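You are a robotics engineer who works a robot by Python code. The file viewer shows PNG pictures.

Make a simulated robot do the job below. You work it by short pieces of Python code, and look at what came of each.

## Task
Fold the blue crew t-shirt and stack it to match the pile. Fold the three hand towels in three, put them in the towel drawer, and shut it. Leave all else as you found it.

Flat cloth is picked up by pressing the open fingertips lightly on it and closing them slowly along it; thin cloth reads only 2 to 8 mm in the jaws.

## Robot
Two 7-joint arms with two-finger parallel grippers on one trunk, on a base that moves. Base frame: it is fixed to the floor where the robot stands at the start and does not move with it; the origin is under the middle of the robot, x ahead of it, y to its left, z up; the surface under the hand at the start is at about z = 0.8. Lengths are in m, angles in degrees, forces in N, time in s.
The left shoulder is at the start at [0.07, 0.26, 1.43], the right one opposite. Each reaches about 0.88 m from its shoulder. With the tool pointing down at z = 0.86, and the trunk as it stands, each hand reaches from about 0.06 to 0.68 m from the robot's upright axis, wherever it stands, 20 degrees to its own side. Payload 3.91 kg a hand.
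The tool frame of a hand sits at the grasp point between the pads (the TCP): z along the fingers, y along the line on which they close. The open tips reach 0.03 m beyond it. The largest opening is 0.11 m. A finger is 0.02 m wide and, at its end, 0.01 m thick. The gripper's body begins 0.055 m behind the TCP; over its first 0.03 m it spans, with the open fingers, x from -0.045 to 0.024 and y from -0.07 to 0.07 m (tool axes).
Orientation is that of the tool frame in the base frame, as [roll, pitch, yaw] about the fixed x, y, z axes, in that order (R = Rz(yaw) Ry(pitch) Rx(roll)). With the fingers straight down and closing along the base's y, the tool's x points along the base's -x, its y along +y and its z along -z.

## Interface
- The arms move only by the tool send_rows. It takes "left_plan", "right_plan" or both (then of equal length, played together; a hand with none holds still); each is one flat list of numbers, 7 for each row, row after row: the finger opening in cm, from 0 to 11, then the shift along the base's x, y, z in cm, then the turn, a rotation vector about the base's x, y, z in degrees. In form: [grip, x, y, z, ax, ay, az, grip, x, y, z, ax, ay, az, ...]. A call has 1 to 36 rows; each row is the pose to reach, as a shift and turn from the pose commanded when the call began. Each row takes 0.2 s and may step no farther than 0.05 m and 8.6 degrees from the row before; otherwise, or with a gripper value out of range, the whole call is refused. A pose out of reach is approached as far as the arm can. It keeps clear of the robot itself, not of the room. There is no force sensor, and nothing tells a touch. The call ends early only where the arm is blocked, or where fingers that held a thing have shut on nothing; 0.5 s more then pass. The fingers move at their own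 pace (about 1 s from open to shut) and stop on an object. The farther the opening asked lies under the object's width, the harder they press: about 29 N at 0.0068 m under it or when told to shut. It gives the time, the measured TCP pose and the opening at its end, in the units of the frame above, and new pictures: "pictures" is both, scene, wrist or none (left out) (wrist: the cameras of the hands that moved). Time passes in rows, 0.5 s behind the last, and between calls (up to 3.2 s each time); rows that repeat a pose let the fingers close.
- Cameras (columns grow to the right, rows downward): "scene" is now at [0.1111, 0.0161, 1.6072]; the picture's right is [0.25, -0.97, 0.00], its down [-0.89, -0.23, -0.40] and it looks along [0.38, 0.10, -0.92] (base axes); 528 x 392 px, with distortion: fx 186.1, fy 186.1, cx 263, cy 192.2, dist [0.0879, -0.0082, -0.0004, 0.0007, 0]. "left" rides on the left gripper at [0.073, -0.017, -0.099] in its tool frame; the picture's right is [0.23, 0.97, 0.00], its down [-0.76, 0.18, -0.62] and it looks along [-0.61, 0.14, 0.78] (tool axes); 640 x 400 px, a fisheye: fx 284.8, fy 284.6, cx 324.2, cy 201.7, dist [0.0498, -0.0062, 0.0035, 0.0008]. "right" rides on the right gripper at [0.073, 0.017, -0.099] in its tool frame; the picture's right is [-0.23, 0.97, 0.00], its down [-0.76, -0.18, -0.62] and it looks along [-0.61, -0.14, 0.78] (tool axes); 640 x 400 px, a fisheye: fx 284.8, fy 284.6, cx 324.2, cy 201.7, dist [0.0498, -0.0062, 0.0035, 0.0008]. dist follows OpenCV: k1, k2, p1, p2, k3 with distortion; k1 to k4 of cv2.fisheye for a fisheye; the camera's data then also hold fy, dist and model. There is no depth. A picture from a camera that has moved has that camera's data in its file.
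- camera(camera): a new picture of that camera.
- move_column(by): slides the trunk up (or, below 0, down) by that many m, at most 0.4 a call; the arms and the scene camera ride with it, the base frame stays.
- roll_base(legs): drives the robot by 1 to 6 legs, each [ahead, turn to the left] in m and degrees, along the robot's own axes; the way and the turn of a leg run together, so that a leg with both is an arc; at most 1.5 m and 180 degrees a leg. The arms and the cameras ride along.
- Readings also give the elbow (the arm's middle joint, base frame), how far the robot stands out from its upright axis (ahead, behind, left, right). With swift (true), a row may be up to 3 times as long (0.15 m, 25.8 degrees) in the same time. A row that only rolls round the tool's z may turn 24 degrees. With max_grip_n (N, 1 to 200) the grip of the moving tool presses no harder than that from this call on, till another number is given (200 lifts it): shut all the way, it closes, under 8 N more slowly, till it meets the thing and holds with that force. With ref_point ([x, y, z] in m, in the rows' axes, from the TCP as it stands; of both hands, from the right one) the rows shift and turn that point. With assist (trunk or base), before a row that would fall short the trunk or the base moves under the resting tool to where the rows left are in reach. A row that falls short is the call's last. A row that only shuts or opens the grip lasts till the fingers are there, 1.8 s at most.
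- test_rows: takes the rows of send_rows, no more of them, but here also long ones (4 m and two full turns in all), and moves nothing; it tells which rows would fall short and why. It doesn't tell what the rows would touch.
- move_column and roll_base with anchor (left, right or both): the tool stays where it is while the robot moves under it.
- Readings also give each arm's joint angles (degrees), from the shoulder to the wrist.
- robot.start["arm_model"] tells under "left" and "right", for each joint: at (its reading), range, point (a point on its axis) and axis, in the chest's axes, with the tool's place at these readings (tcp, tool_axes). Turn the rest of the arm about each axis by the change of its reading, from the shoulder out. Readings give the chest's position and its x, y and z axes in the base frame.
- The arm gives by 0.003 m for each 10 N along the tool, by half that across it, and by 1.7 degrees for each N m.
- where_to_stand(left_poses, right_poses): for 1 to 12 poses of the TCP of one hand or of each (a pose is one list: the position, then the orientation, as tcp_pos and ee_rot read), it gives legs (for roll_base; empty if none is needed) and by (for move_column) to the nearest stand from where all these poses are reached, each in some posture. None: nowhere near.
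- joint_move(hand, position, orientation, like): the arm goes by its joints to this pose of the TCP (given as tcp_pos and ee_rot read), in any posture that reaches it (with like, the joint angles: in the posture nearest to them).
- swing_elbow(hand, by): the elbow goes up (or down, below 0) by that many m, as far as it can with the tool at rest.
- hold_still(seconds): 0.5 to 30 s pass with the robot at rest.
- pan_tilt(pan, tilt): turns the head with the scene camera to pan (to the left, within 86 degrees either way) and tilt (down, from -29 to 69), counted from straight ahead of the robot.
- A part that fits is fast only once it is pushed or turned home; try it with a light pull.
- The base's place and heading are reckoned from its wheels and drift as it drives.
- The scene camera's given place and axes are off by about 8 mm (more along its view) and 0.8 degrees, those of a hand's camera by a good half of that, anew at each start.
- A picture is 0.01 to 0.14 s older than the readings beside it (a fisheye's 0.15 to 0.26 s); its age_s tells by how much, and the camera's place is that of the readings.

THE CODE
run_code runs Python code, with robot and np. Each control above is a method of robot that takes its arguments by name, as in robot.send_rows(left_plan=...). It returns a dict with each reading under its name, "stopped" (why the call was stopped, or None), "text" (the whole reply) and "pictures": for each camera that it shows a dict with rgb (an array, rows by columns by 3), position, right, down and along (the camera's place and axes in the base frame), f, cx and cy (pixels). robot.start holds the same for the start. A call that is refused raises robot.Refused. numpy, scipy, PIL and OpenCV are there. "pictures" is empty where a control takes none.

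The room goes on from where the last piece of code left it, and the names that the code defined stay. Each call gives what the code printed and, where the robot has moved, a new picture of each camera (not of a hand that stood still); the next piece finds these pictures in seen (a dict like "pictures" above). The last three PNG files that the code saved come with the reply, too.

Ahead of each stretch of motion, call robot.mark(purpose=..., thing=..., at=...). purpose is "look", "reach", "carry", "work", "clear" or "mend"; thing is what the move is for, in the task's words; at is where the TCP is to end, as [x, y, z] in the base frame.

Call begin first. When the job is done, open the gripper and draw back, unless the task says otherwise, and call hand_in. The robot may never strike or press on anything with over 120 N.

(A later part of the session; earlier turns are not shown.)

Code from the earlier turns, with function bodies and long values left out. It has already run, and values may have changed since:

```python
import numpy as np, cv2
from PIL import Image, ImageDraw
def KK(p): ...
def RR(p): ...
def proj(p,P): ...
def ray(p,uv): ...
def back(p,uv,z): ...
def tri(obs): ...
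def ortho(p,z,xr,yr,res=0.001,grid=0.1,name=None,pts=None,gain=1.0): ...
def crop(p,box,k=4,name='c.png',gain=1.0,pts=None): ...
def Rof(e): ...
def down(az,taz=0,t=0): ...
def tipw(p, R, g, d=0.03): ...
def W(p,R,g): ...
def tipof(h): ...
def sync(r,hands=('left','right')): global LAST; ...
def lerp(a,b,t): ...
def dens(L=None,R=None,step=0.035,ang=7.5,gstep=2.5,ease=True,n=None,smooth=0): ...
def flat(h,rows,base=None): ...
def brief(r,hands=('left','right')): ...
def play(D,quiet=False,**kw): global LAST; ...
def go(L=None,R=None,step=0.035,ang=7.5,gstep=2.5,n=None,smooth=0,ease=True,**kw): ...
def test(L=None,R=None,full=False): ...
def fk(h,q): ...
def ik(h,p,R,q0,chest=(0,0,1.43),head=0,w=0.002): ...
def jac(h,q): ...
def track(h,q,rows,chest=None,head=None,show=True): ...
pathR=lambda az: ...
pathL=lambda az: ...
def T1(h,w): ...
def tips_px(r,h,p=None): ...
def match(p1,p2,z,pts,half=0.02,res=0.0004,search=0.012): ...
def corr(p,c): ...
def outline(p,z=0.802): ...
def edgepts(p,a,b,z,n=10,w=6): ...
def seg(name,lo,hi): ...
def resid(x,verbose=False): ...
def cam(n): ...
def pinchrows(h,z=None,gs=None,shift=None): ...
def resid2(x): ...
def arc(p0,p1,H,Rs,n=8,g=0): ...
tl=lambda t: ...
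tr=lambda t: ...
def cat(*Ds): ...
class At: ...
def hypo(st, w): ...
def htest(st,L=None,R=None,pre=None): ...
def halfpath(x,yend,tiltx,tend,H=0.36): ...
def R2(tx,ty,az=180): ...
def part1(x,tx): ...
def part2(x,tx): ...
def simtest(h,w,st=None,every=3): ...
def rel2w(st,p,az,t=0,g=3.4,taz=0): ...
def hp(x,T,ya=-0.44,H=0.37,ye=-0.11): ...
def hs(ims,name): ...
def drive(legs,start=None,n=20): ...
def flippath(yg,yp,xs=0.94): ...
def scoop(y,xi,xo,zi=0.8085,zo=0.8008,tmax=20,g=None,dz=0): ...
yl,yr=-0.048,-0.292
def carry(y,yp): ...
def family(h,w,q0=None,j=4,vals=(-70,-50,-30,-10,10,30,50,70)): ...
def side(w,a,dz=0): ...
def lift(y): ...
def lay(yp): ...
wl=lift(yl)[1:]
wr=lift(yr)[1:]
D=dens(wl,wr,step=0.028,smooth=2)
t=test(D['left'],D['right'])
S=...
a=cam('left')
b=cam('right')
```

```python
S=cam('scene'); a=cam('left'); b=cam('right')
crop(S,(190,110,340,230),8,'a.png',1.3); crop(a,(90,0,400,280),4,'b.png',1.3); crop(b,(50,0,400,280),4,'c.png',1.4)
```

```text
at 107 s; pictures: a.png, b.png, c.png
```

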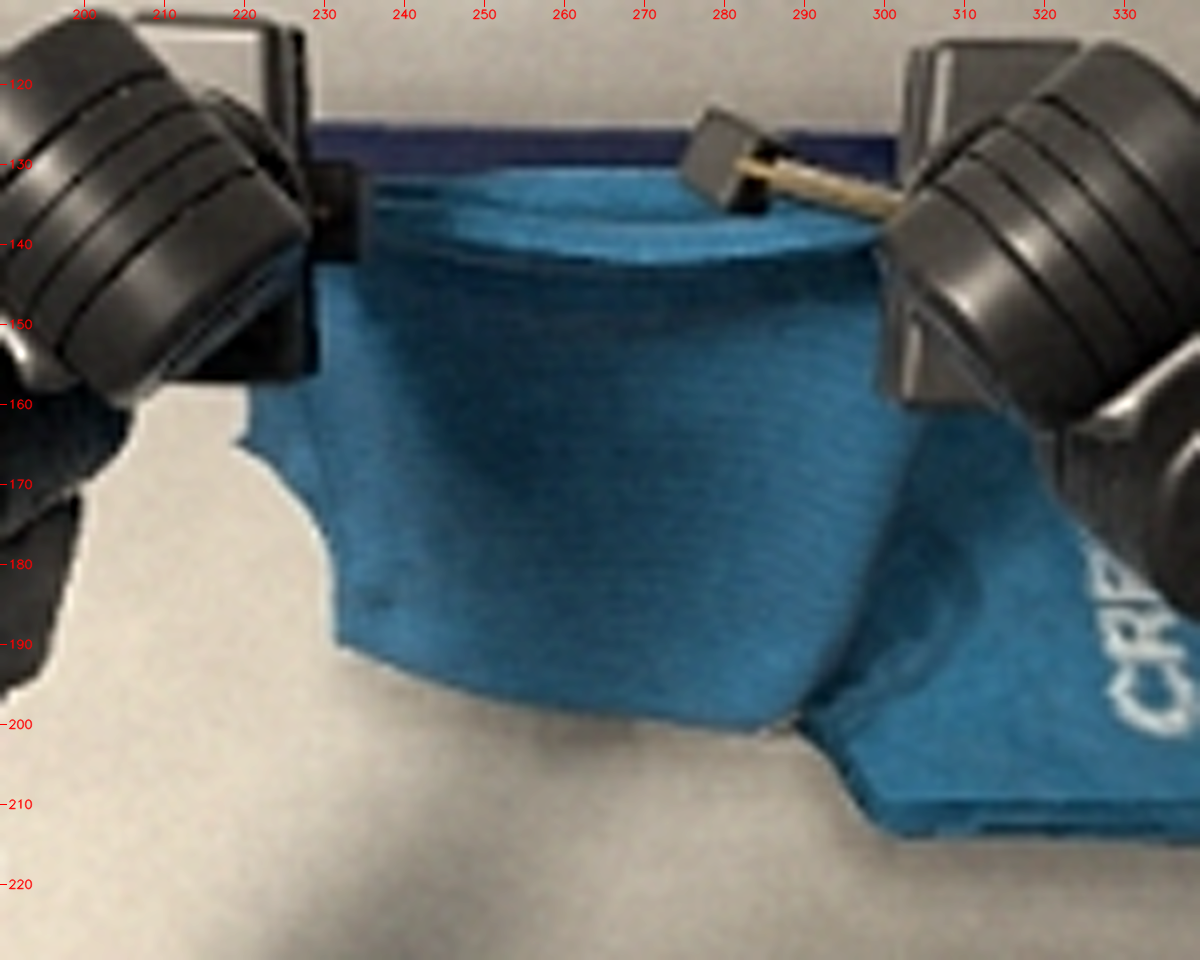

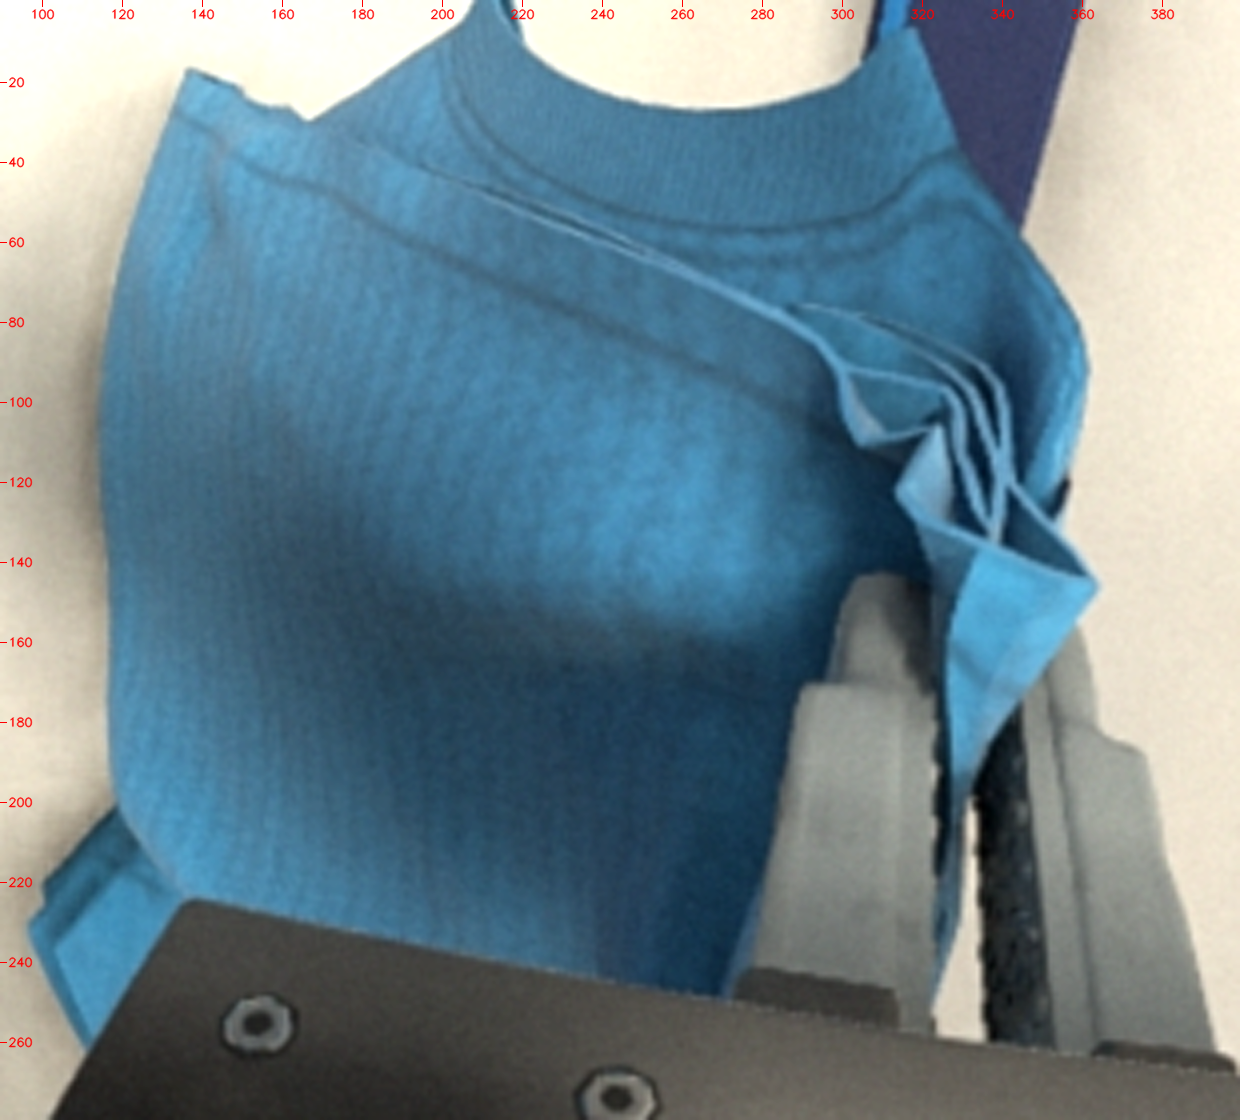

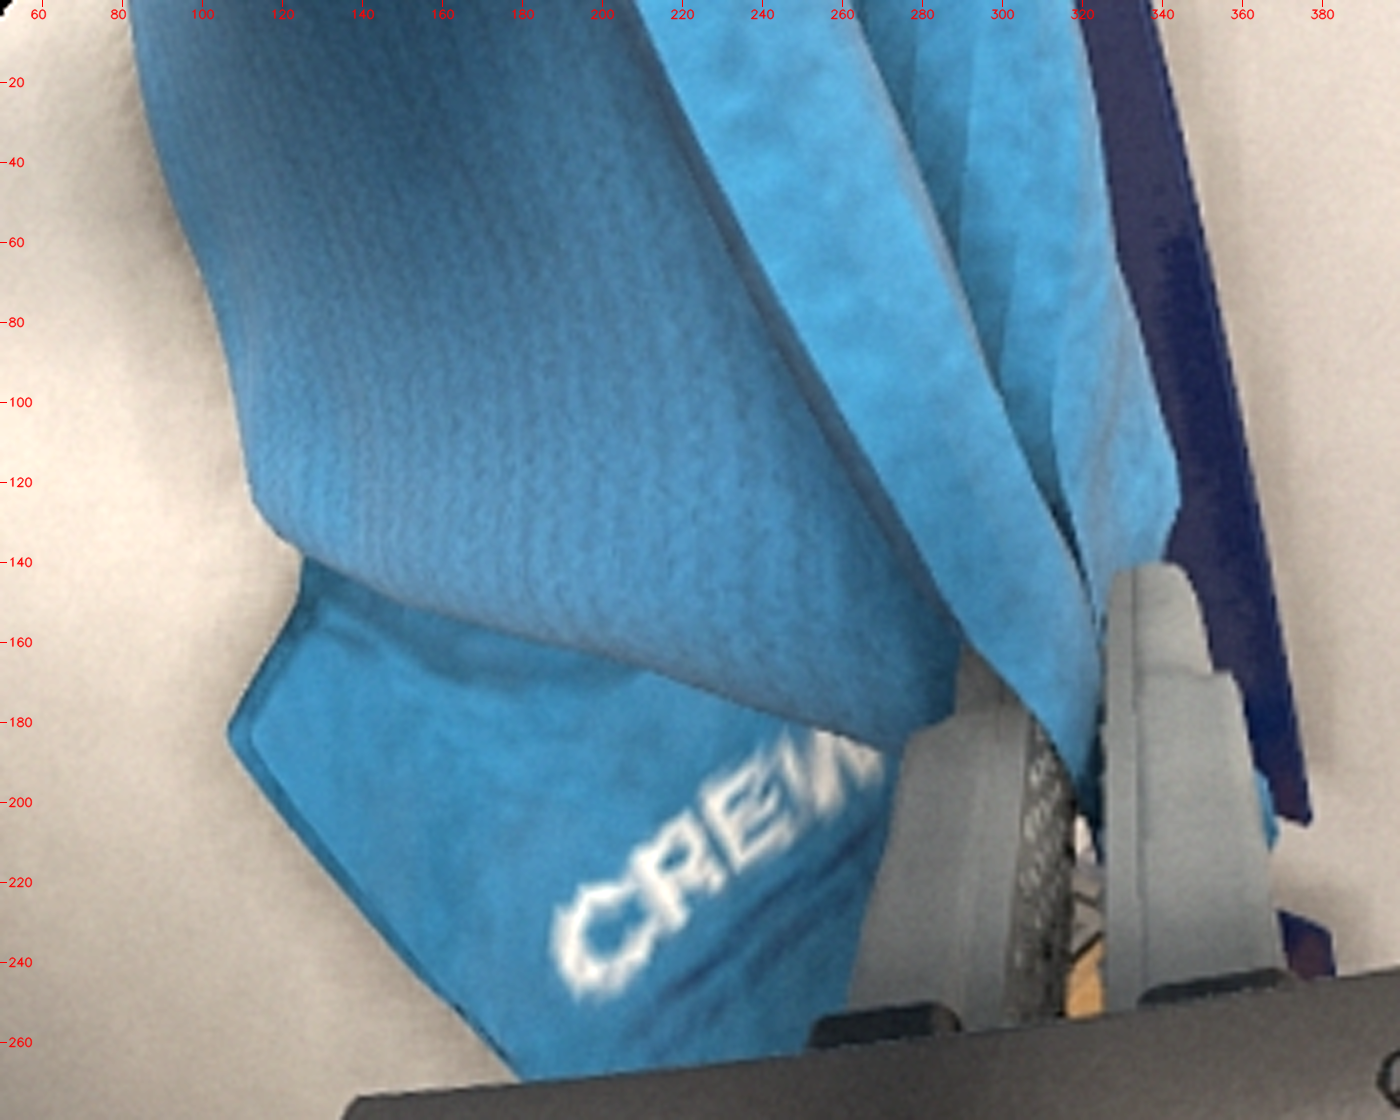

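```python
print(S['position'],a['position'],b['position'])
print('hem bottom-left',tri([(S,(231.5,190)),(a,(136.5,17))]))
print('crease',tri([(S,(237,184.5)),(a,(143,52))]))
print('neck low',tri([(S,(218.5,165)),(a,(211,-3))]))
def curve_tri(p1,u1,p2,u2):
    # for each pixel of curve 1 find the best pixel on curve 2
    u2=np.array(u2,float); t=np.linspace(0,len(u2)-1,200); c=np.c_[np.interp(t,range(len(u2)),u2[:,0]),np.interp(t,range(len(u2)),u2[:,1])]
    for u in u1:
        res=[tri([(p1,u),(p2,v)]) for v in c]; e=[np.abs(x[1]).sum() for x in res]; i=int(np.argmin(e)); print(u,c[i].round(0),res[i][0],round(e[i],1))
print('bottom edge via left');curve_tri(S,[(240,193.5),(250,196.5),(260,198.3),(270,199.5),(280,200.8),(285,201)],a,[(136.5,17),(125,45),(117,75),(114.5,110),(116.5,150),(117,190),(122,206)])
print('bottom edge via right');curve_tri(S,[(260,198.3),(270,199.5),(280,200.8),(285,201),(290,196),(295,187),(300,174)],b,[(81,0),(87,30),(98,65),(107,92),(112,123),(120,135),(150,149),(210,167),(272,187)])
```

```text
[ 0.2869 -0.1819  1.6001] [0.6318 0.0252 1.2438] [ 0.654  -0.2181  1.2735]
hem bottom-left (array([ 0.7392, -0.0118,  0.8254]), [[0.1, -0.0], [-0.2, -0.3]])
crease (array([ 0.7305, -0.0471,  0.8908]), [[0.0, -0.0], [-0.2, -0.2]])
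neck low (array([0.7637, 0.0204, 0.9863]), [[0.2, -0.2], [-1.1, -0.9]])
bottom edge via left
(240, 193.5) [124.  48.] [ 0.7234 -0.0536  0.8211] 0.1
(250, 196.5) [116.  84.] [ 0.7102 -0.1025  0.8186] 0.1
(260, 198.3) [115. 117.] [ 0.7029 -0.1507  0.8174] 0.2
(270, 199.5) [116. 146.] [ 0.6986 -0.1983  0.8164] 0.0
(280, 200.8) [117. 176.] [ 0.6884 -0.2448  0.8262] 0.0
(285, 201) [118. 192.] [ 0.6819 -0.2667  0.8383] 0.0
bottom edge via right
(260, 198.3) [92. 46.] [ 0.699  -0.1505  0.8247] 0.4
(270, 199.5) [102.  78.] [ 0.6937 -0.1979  0.8259] 0.1
(280, 200.8) [110. 112.] [ 0.6815 -0.2441  0.8395] 0.4
(285, 201) [115. 128.] [ 0.6771 -0.2657  0.8478] 0.0
(290, 196) [129. 139.] [ 0.6835 -0.2835  0.8843] 0.5
(295, 187) [152. 150.] [ 0.6957 -0.2977  0.9405] 0.6
(300, 174) [188. 160.] [ 0.7115 -0.3076  1.0113] 0.6
at 107 s; pictures: none, as the robot has not moved
```

```python
legs=[[-0.12,0],[-0.2,-62],[-0.22,65]]; e=drive(legs)
robot.mark(purpose="mend",thing="blue crew t-shirt",at=[0.25,0.15,1.19])
r=robot.roll_base(legs=legs); sync(r); brief(r)
S=cam('scene'); Image.fromarray(S['rgb']).resize((528*3,392*3),Image.LANCZOS).save('a.png')
```

```text
end [-0.315 -0.005  5.   ] mast max x 0.104 nearest leg 0.466
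left tcp [0.2444, 0.1736, 1.1899] err_mm [0. 0. 0.] rot [132.1, -0.1, 94.2] aerr 0.0 open 0.0082 j [25.6, 1.3, -20.2, 120.9, -29.3, -100.3, -43.3] elb [-0.076, 0.278, 1.101]
right tcp [0.2621, -0.0703, 1.1898] err_mm [0. 0. 0.] rot [132.2, -0.3, 94.3] aerr 0.0 open 0.0066 j [38.4, 19.2, -52.5, 122.5, 14.1, -102.9, 132.5] elb [0.043, -0.332, 1.155]
t 114.4 stopped None base [-0.3039, -0.0083, 6.4] chest z 1.4294
at 114 s; pictures: scene, right, left, a.png
```

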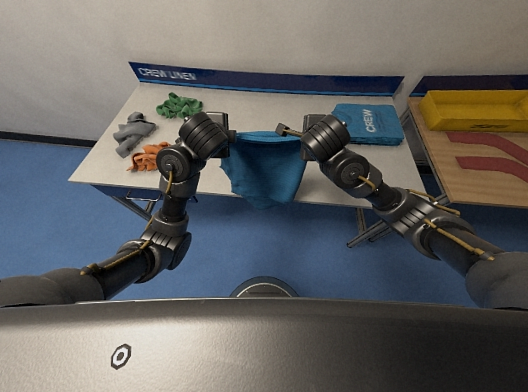

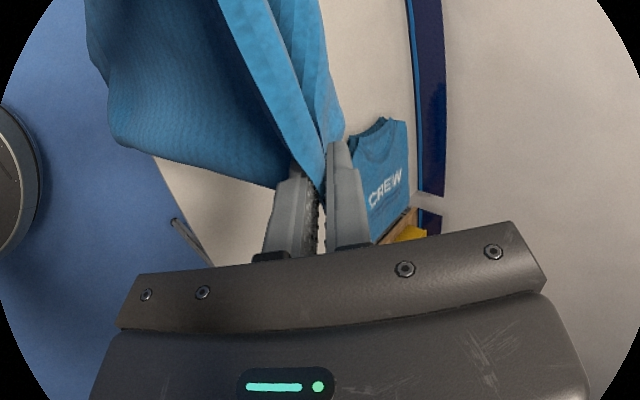

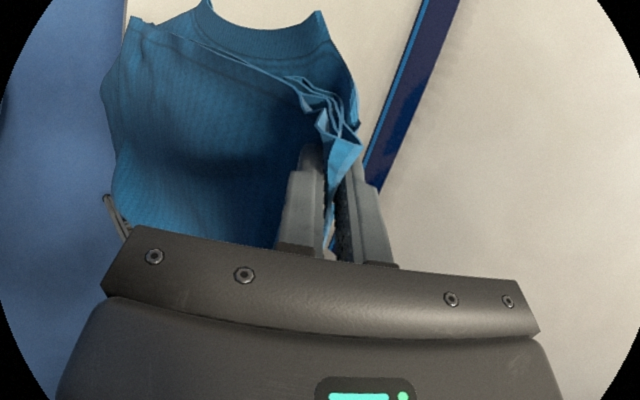

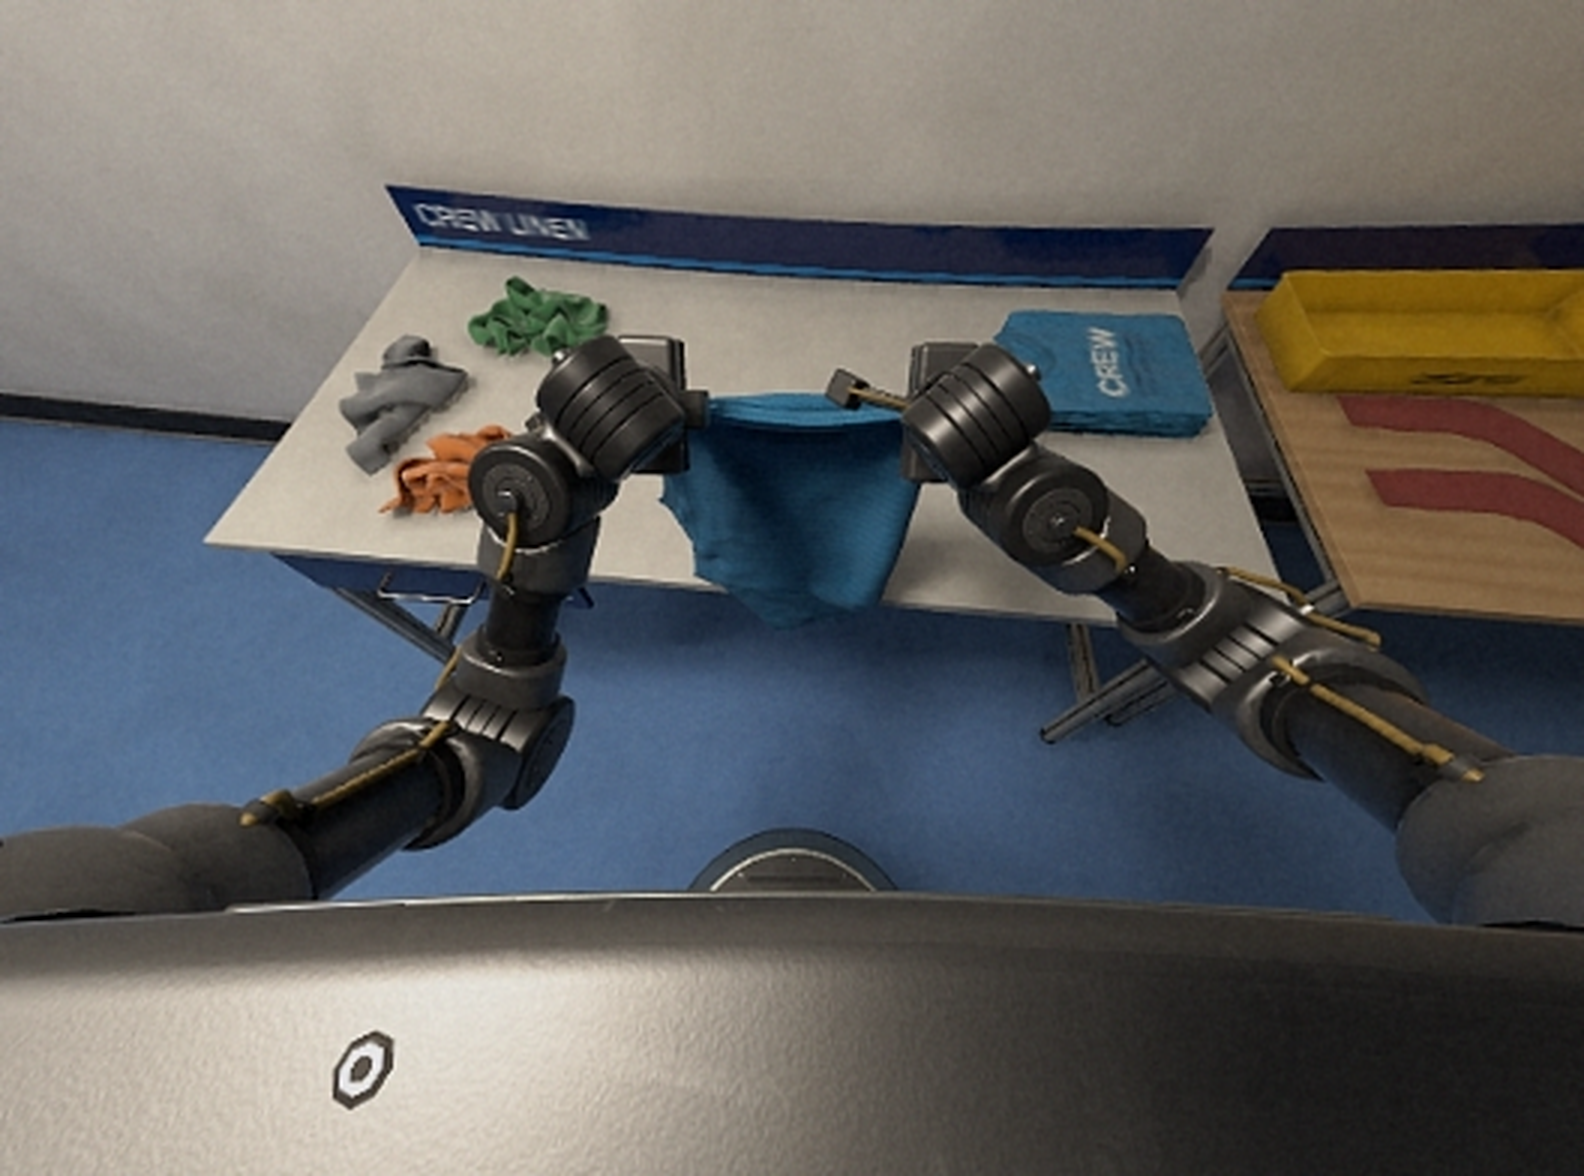

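```python
legs=[[0.04,5],[0.46,0]]; e=drive(legs); stp=(e[0],e[1],e[2],0)
wl=hypo(stp,[tipw([0.715,0.372,0.87],down(90,0,12),0)]); wr=hypo(stp,[tipw([0.715,0.128,0.87],down(90,0,12),0)])
print(wl[0][0],wr[0][0])
mid=lambda h,w:tipw([0.225,(tipof(h)[1]+w[0][0][1])/2,1.04],down(90,0,35),0)
D=dens([mid('left',wl)]+wl,[mid('right',wr)]+wr,step=0.035,smooth=2); t=test(D['left'],D['right'])
if 'every row' in t['text']:
    robot.mark(purpose="mend",thing="blue crew t-shirt",at=[0.715,0.372,0.9])
    r=play(D)
```

```text
end [ 0.187  0.089 11.4  ] mast max x 0.159 nearest leg 0.728
[0.241  0.2283 0.8987] [ 0.2198 -0.0148  0.8987]
every row is in reach
left tcp [0.2392, 0.2284, 0.8993] err_mm [-1.8  0.1  0.6] rot [167.7, 0.0, 85.0] aerr 0.3 open 0.0082 j [20.9, 0.1, -7.5, 75.1, -29.0, -82.6, -64.8] elb [-0.102, 0.274, 1.087]
right tcp [0.2184, -0.014, 0.899] err_mm [-1.4  0.8  0.3] rot [167.7, 0.0, 85.0] aerr 0.3 open 0.0066 j [19.2, -3.8, -35.8, 77.8, 15.1, -87.2, 121.8] elb [-0.066, -0.199, 1.082]
t 119.3 stopped None base [-0.304, -0.0083, 6.4] chest z 1.4294
at 119 s; pictures: scene, right, left
```

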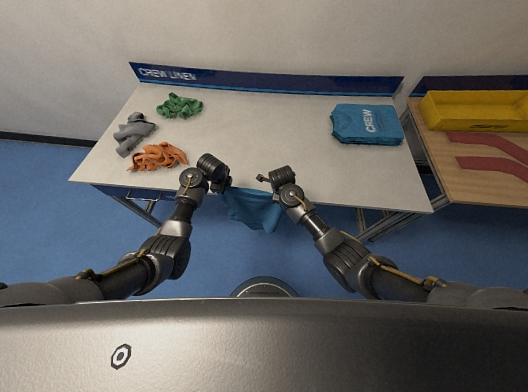

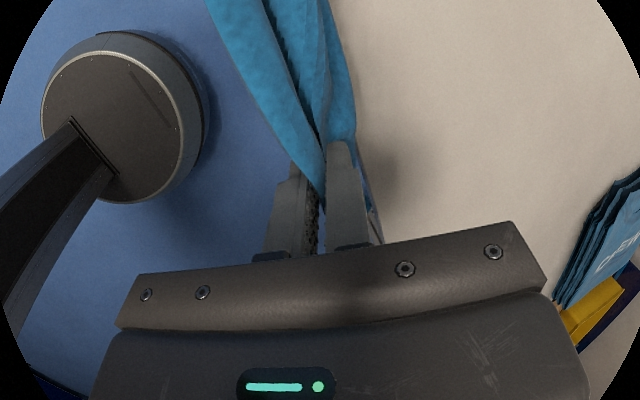

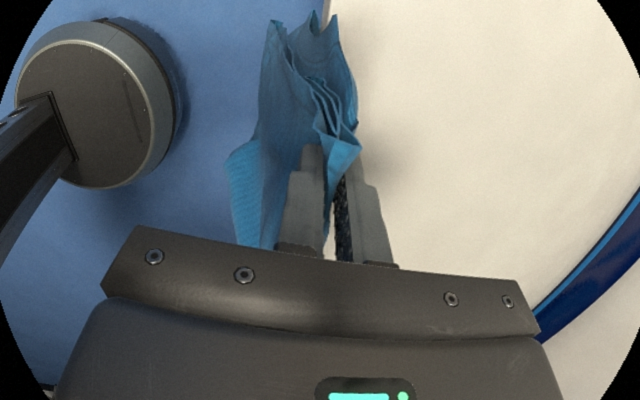

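```python
SD=cam('scene'); crop(SD,(60,130,230,240),9,'b.png',1.3)
robot.mark(purpose="mend",thing="blue crew t-shirt",at=[0.715,0.372,0.9])
r=robot.roll_base(legs=[[0.04,5],[0.48,0]]); sync(r); brief(r)
S=cam('scene'); ortho(S,0.805,(0.2,1.1),(-0.8,1.1),0.0013,name='a.png',gain=1.1)
```

```text
left tcp [0.7251, 0.3786, 0.8987] err_mm [0. 0. 0.] rot [168.1, 0.1, 90.4] aerr 0.0 open 0.0082 j [21.1, -0.1, -7.1, 74.9, -29.3, -83.0, -65.0] elb [0.381, 0.389, 1.087]
right tcp [0.727, 0.1344, 0.8988] err_mm [0. 0. 0.] rot [168.2, 0.1, 90.5] aerr 0.0 open 0.0066 j [19.2, -3.9, -35.6, 77.9, 15.1, -87.5, 121.7] elb [0.46, -0.077, 1.082]
t 124.2 stopped None base [0.2051, 0.0951, 11.6] chest z 1.4294
at 124 s; pictures: scene, right, left, b.png, a.png
```

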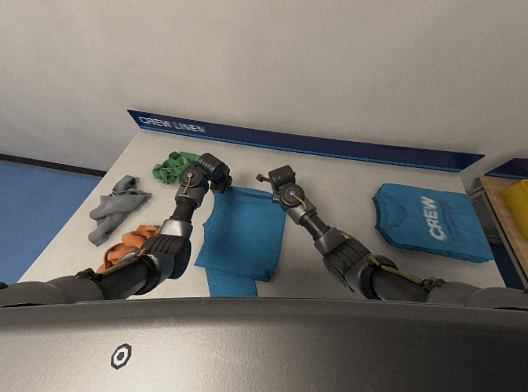

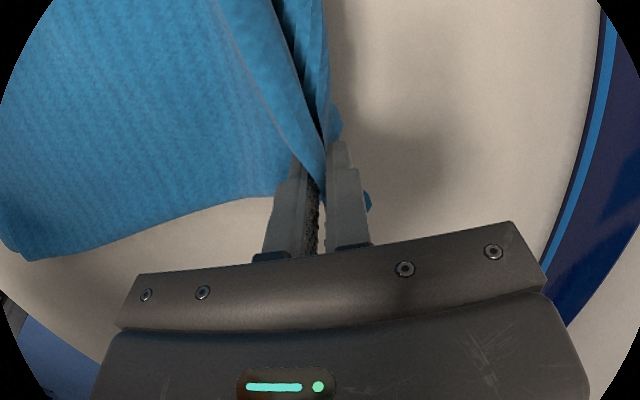

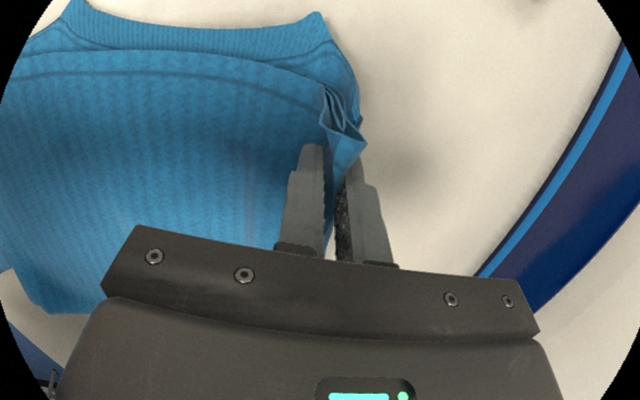

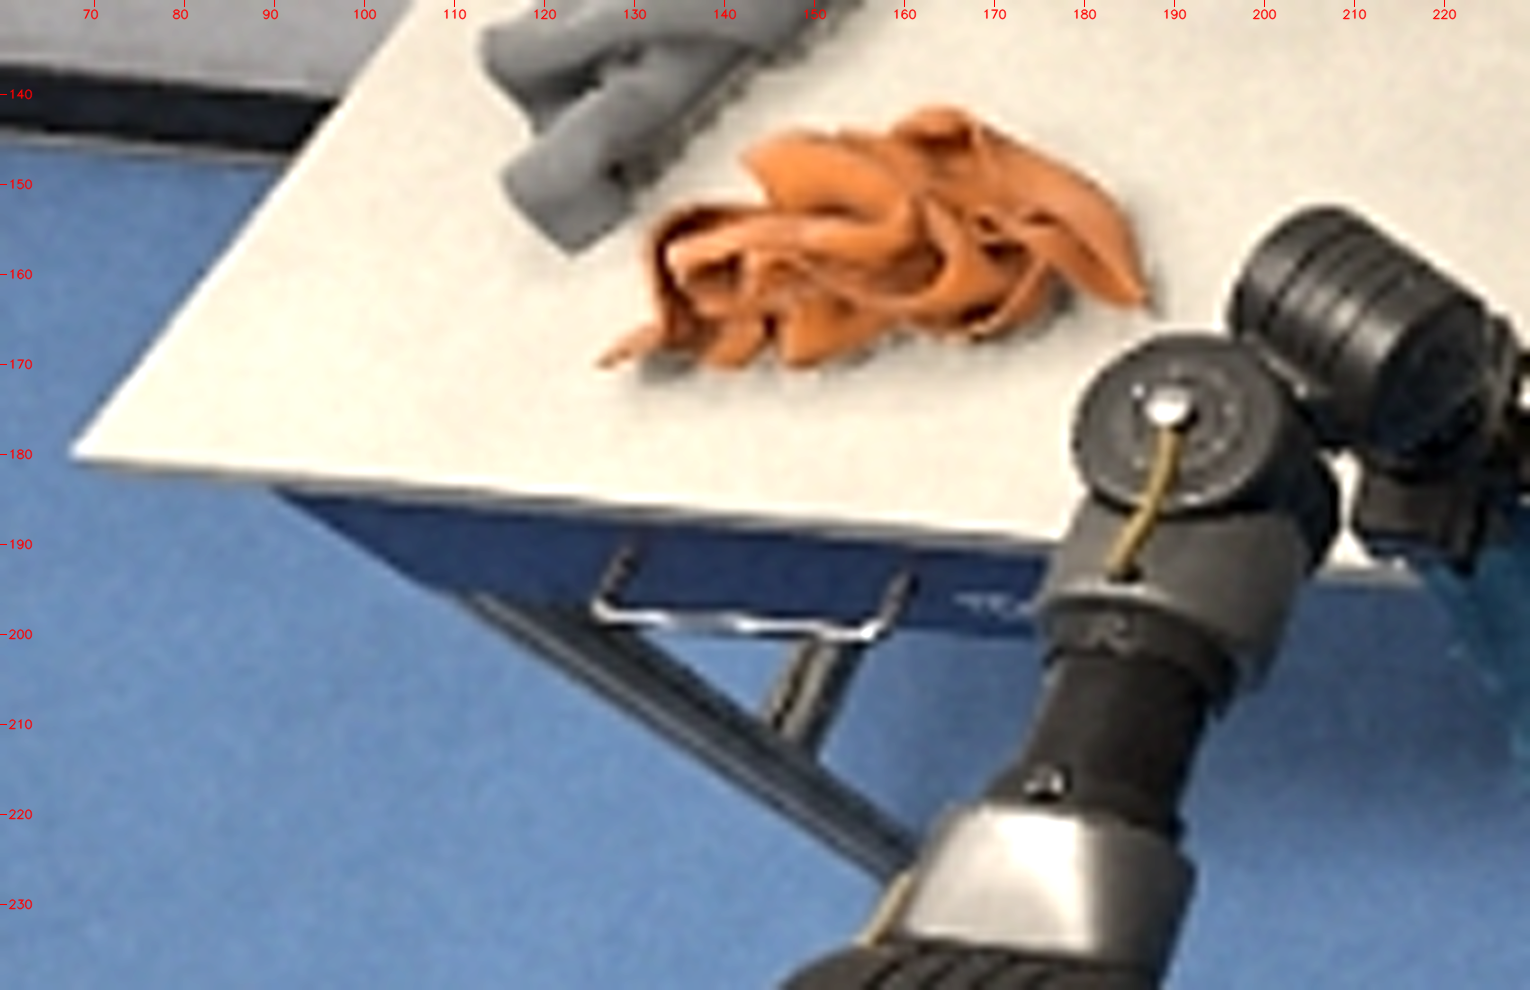

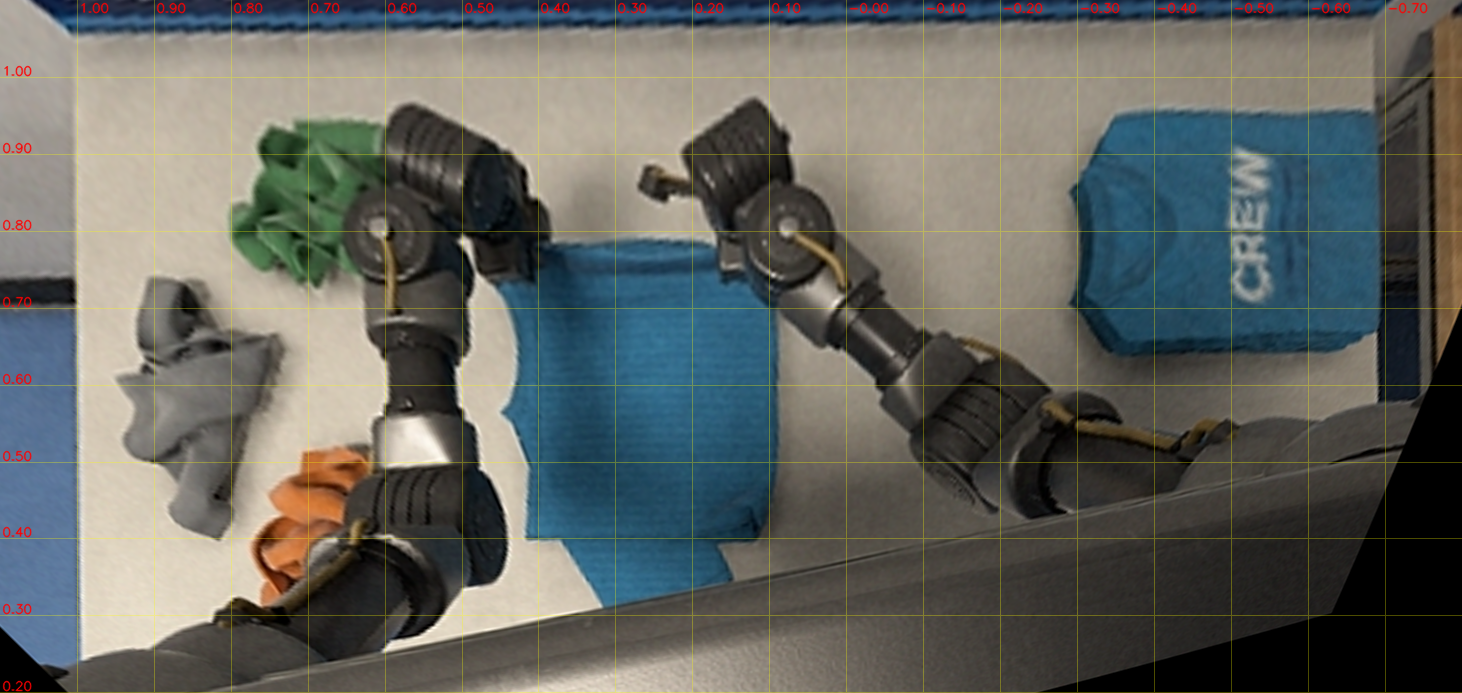

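```python
def rel_(y): return [tipw([0.752,y,0.824],down(90,0,3),0),tipw([0.756,y,0.824],down(90,0,3),3.5),tipw([0.805,y,0.826],down(90,0,14),4.5),tipw([0.80,y,0.89],down(90,0,14),4.0)]
wl=rel_(0.379); wr=rel_(0.135)
D=dens(wl,wr,step=0.02,gstep=1.3); t=test(D['left'],D['right'])
if 'every row' in t['text']:
    robot.mark(purpose="mend",thing="blue crew t-shirt",at=list(wl[-1][0]))
    r=play(D)
    a=cam('left'); b=cam('right')
    hs([ortho(a,0.812,(0.55,0.9),(0.2,0.5),0.0005,grid=0.05,gain=1.1),ortho(b,0.812,(0.55,0.9),(0.0,0.25),0.0005,grid=0.05,gain=1.2)],'b.png')
```

```text
every row is in reach
left tcp [0.7912, 0.3788, 0.9199] err_mm [-1.5 -0.2  0.8] rot [166.0, -0.1, 90.0] aerr 0.1 open 0.0403 j [32.0, -0.3, -10.7, 61.1, -27.0, -77.3, -64.7] elb [0.442, 0.399, 1.125]
right tcp [0.7915, 0.1345, 0.9197] err_mm [-1.2 -0.5  0.6] rot [165.7, -0.2, 89.9] aerr 0.4 open 0.0403 j [26.4, -6.1, -29.8, 69.0, 12.5, -83.9, 119.4] elb [0.5, -0.056, 1.106]
t 127.2 stopped None base [0.205, 0.0951, 11.6] chest z 1.4294
at 127 s; pictures: scene, right, left, b.png
```

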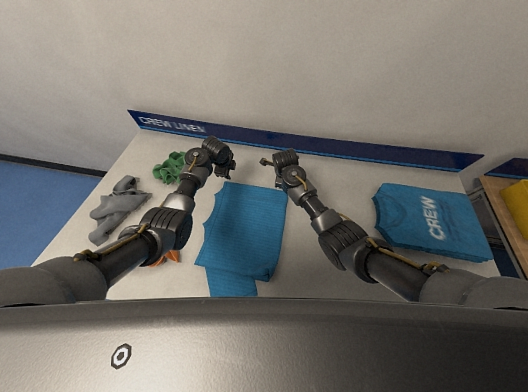

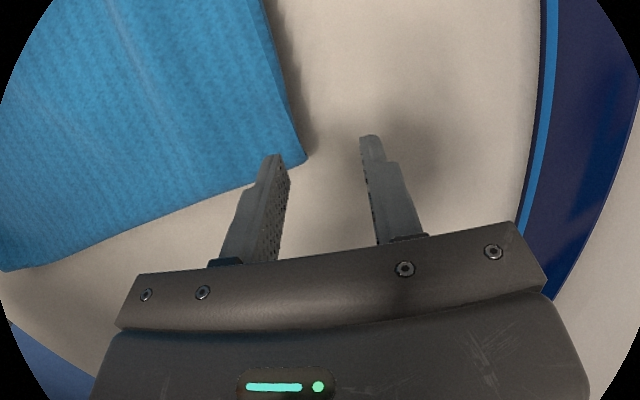

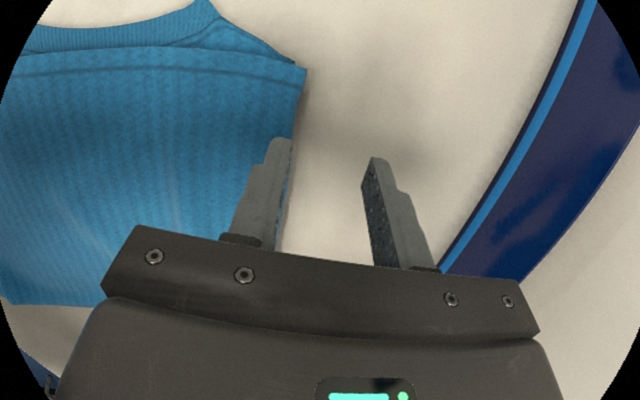

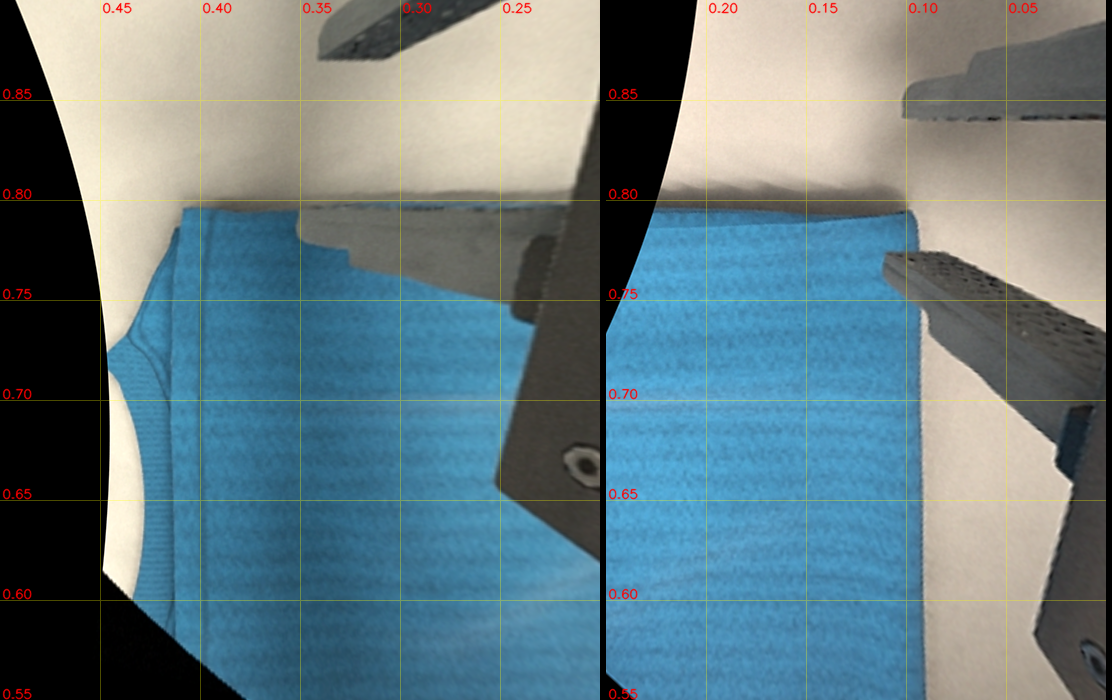

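```python
st=tuple(LAST['robot x, y, heading'])+(0,)
wl=[tipw([0.785,0.383,0.875],down(135,0,14),3.6),tipw([0.777,0.383,0.84],R2(12,0),3.6),tipw([0.777,0.383,0.8085],R2(12,0),3.6)]
wr=[rel2w(st,[0.47,-0.2,0.90],92,8,4.0),rel2w(st,[0.40,-0.30,0.90],95,3,4.0),rel2w(st,[0.38,-0.32,0.90],95,3,4.0)]
D=dens(wl,wr,step=0.035,ang=8.3); t=test(D['left'],D['right'])
if 'every row' in t['text']:
    robot.mark(purpose="mend",thing="blue crew t-shirt",at=list(wl[-1][0]))
    r=play(D)
```

```text
every row is in reach
left tcp [0.7703, 0.3819, 0.8401] err_mm [-0.5 -1.1  2.3] rot [-180.0, 12.0, -179.7] aerr 0.3 open 0.0346 j [29.6, -8.5, -2.2, 48.3, 12.4, -65.9, -17.8] elb [0.438, 0.347, 1.12]
right tcp [0.6383, -0.1429, 0.9303] err_mm [-1.7 -0.6  0.3] rot [177.0, 0.2, 106.6] aerr 0.1 open 0.0403 j [-4.4, -0.7, 10.2, 113.3, 2.4, -105.9, 72.6] elb [0.326, -0.15, 1.05]
t 130.4 stopped None base [0.205, 0.0951, 11.6] chest z 1.4293
at 130 s; pictures: scene, right, left
```

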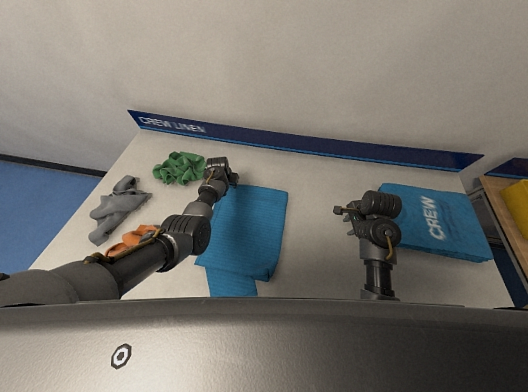

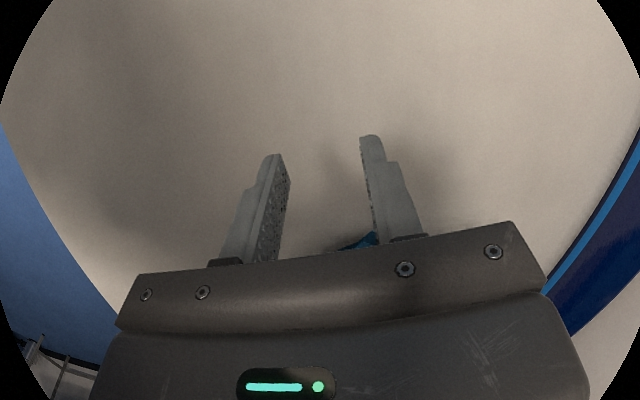

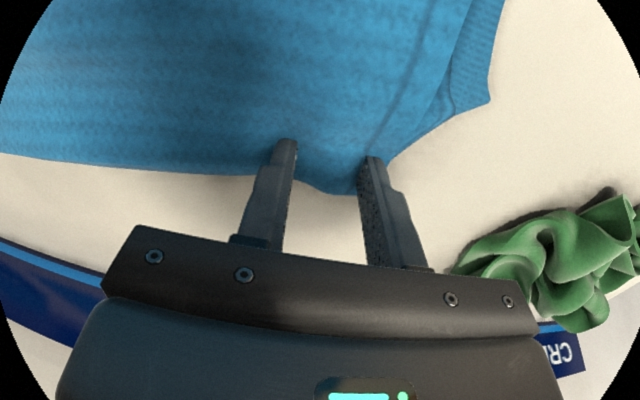

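```python
def pinch(hands,shift=None,z=None,lift=((0,0,0.008),(0,0,0.022))):
    D={}
    for h in hands:
        D[h]=pinchrows(h,z=z,shift=None if shift is None else shift[h])[1:]
    n=max(len(v) for v in D.values())
    for h in D:
        D[h]+=[D[h][-1]]*(n-len(D[h])); p,R,g=D[h][-1]; D[h]+=[(p+np.array(d),R,0) for d in lift]
    try: return play(D)
    except RuntimeError:
        if 'held thing' not in str(LAST['stopped']): raise
        D2={}
        for h in hands:
            p,R,g=D[h][n-1]; D2[h]=[(p,R,0)]*4+D[h][n:]
        return play(D2)
robot.mark(purpose="mend",thing="blue crew t-shirt",at=[0.775,0.33,0.92])
r=pinch(['left'],shift={'left':[0,-0.014,0]},lift=((0,0,0.01),(0,-0.006,0.03),(0,-0.018,0.06)))
```

```text
left tcp [0.7693, 0.3503, 0.8987] err_mm [-1.5 -0.7  0.9] rot [180.0, 12.0, -180.0] aerr 0.0 open 0.0061 j [26.9, -9.8, -10.0, 63.0, 21.9, -78.3, -20.7] elb [0.424, 0.332, 1.112]
t 133.0 stopped None base [0.205, 0.0951, 11.6] chest z 1.4295
at 133 s; pictures: scene, left
```

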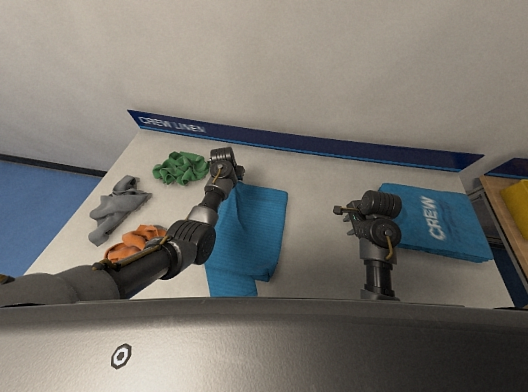

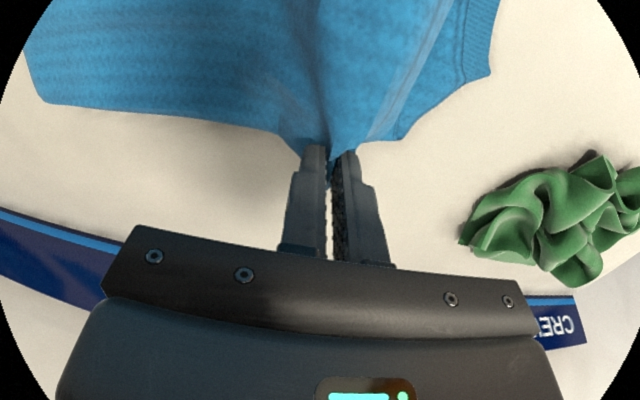

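```python
a=cam('left'); print(back(a,[[490,75],[402,139]],0.806))
wl=[tipw([0.765,0.30,0.95],down(188,0,16),0),tipw([0.76,0.235,1.01],down(196,0,20),0)]
robot.mark(purpose="mend",thing="blue crew t-shirt",at=[0.775,-0.18,0.86])
r=go(wl,None,step=0.03,smooth=1.5,quiet=True)
a=cam('left'); print(np.round(proj(a,[[0.723,0.446,0.806],[0.786,0.411,0.806]])))
```

```text
[[0.7208 0.448  0.806 ]
 [0.7926 0.4107 0.806 ]]
[[513. 105.]
 [461. 119.]]
at 135 s; pictures: scene, left
```

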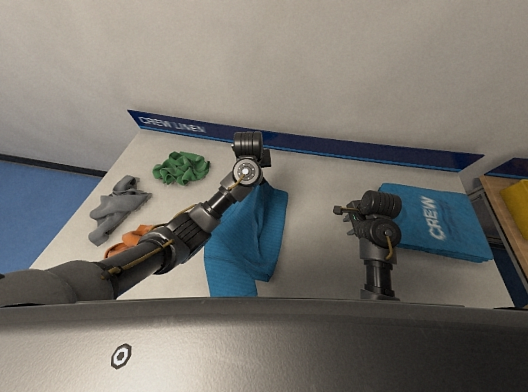

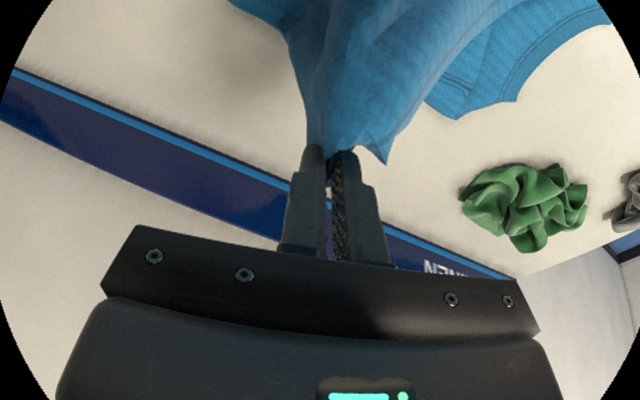

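```python
r=robot.roll_base(legs=[[0,-30]]); sync(r); brief(r)
wl=[tipw([0.77,-0.125,0.93],down(172,0,22),0),tipw([0.778,-0.178,0.84],down(178,0,25),0),tipw([0.778,-0.19,0.825],down(180,0,25),0)]
D=dens(wl,None,step=0.03,smooth=1); t=test(D['left'])
if 'every row' in t['text']:
    r=play(D)
S=cam('scene'); ortho(S,0.805,(0.2,1.0),(-0.5,0.6),0.0009,name='a.png',gain=1.2)
```

```text
left tcp [0.7465, -0.0609, 1.0383] err_mm [0. 0. 0.] rot [-174.2, 19.0, 166.2] aerr 0.0 open 0.0059 j [29.7, -5.1, -43.2, 88.9, 42.9, -99.5, 5.8] elb [0.53, 0.198, 1.115]
right tcp [0.4607, -0.3307, 0.9304] err_mm [0. 0. 0.] rot [177.0, 0.2, 76.2] aerr 0.0 open 0.0403 j [-4.4, -0.7, 10.1, 113.2, 2.4, -105.8, 72.6] elb [0.187, -0.179, 1.05]
t 138.0 stopped None base [0.2081, 0.0943, -18.4] chest z 1.4295
left hand would fall short: row 7, 8, 9 (row 7: the arm would meet the robot's body; short by 0.028 m and 2.0 degrees; the last pose is in reach with the trunk moved by -0.2 m; with assist the robot looks for a place from which the rows are in reach)
at 138 s; pictures: scene, right, left, a.png
```

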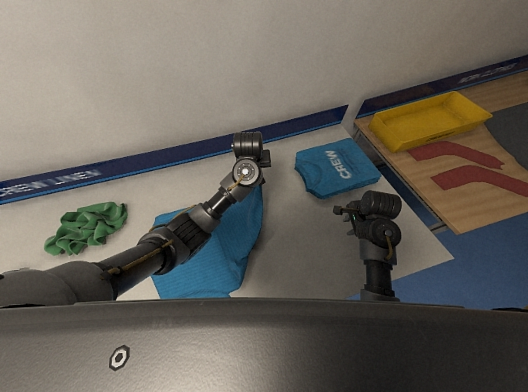

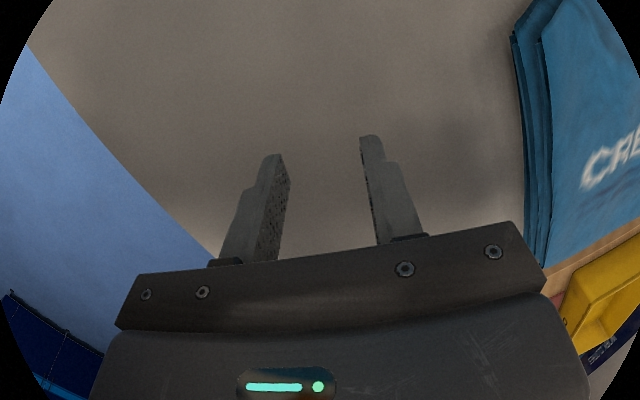

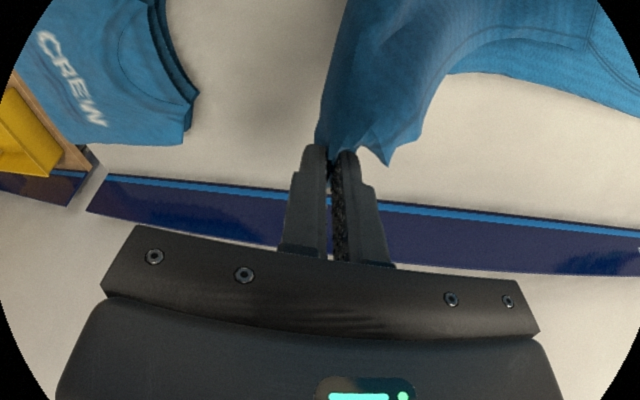

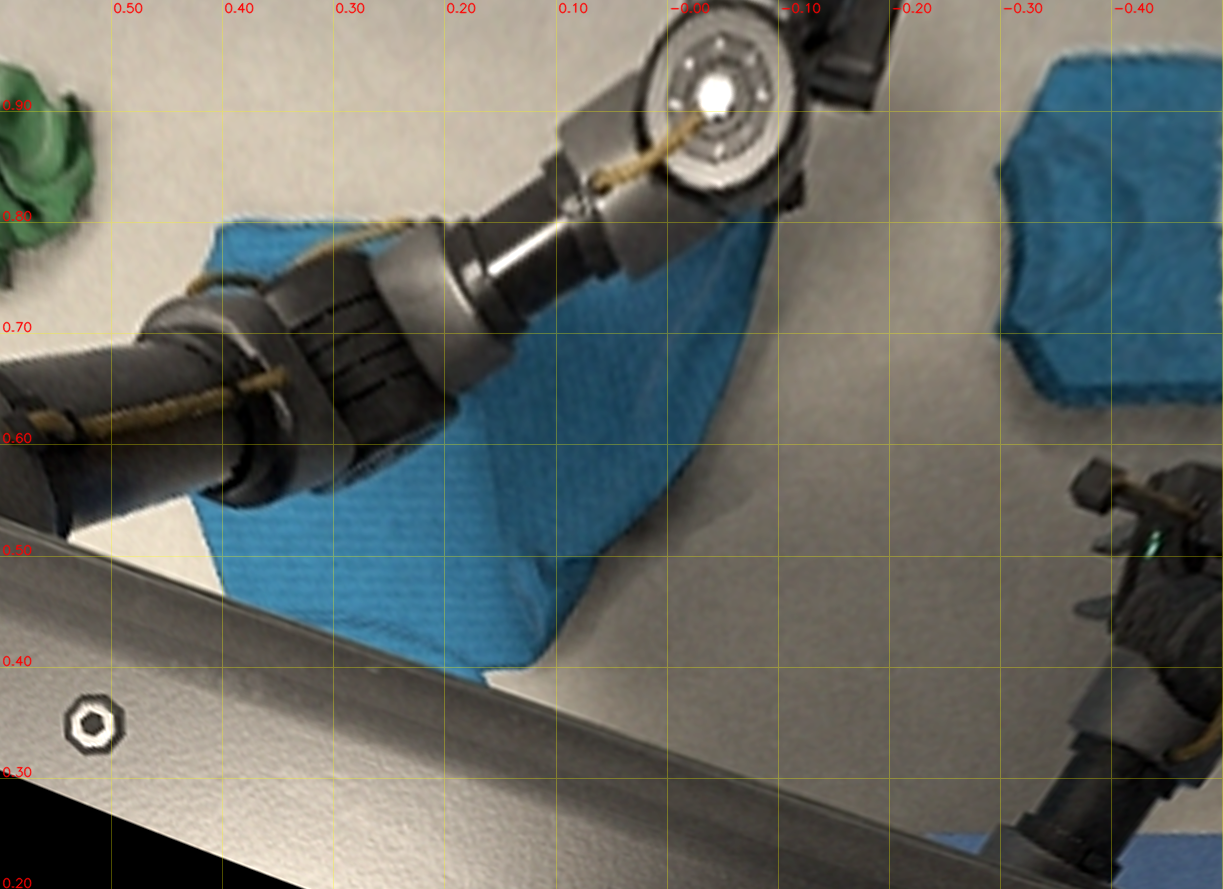

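```python
for tx,ty in ((35,0),(35,8),(42,0),(42,10),(30,10),(35,-10)):
    wl=[tipw([0.77,-0.125,0.93],R2(tx*0.8,ty*0.6,174),0),tipw([0.778,-0.18,0.845],R2(tx,ty),0),tipw([0.778,-0.19,0.83],R2(tx,ty),0),tipw([0.778,-0.195,0.83],R2(tx,ty),4),tipw([0.778,-0.245,0.826],R2(tx,ty),4),tipw([0.74,-0.22,0.92],R2(tx,0),4)]
    D=dens(wl,None,step=0.03); print(tx,ty,len(D['left']),T1('left',D['left']))
```

```text
35 0 16 left hand would fall short: row 7, 8, 9, 10, 11, 12, 13, 14, 15, 16 (row 7: the arm would meet the robot's body; short by 0.019 m and 2.0 degrees; the
35 8 16 left hand would fall short: row 6, 7, 8, 9, 10, 11, 12, 13, 14, 15, 16 (row 6: the arm would meet the robot's body; short by 0.01 m and 1.0 degrees; t
42 0 16 left hand would fall short: row 7, 8, 9, 10, 11, 12, 13, 14, 15, 16 (row 7: the arm would meet the robot's body; short by 0.019 m and 2.0 degrees; the
42 10 16 left hand would fall short: row 6, 7, 8, 9, 10, 11, 12, 13, 14, 15, 16 (row 6: the arm would meet the robot's body; short by 0.01 m and 1.0 degrees; t
30 10 16 left hand would fall short: row 6, 7, 8, 9, 10, 11, 12, 13, 14, 15, 16 (row 6: the arm would meet the robot's body; short by 0.019 m and 2.0 degrees; 
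35 -10 16 left hand would fall short: row 8, 9, 10, 11, 12, 13, 14, 15, 16 (row 8: the arm would meet the robot's body; short by 0.025 m and 2.0 degrees; the la
at 138 s; pictures: scene
```

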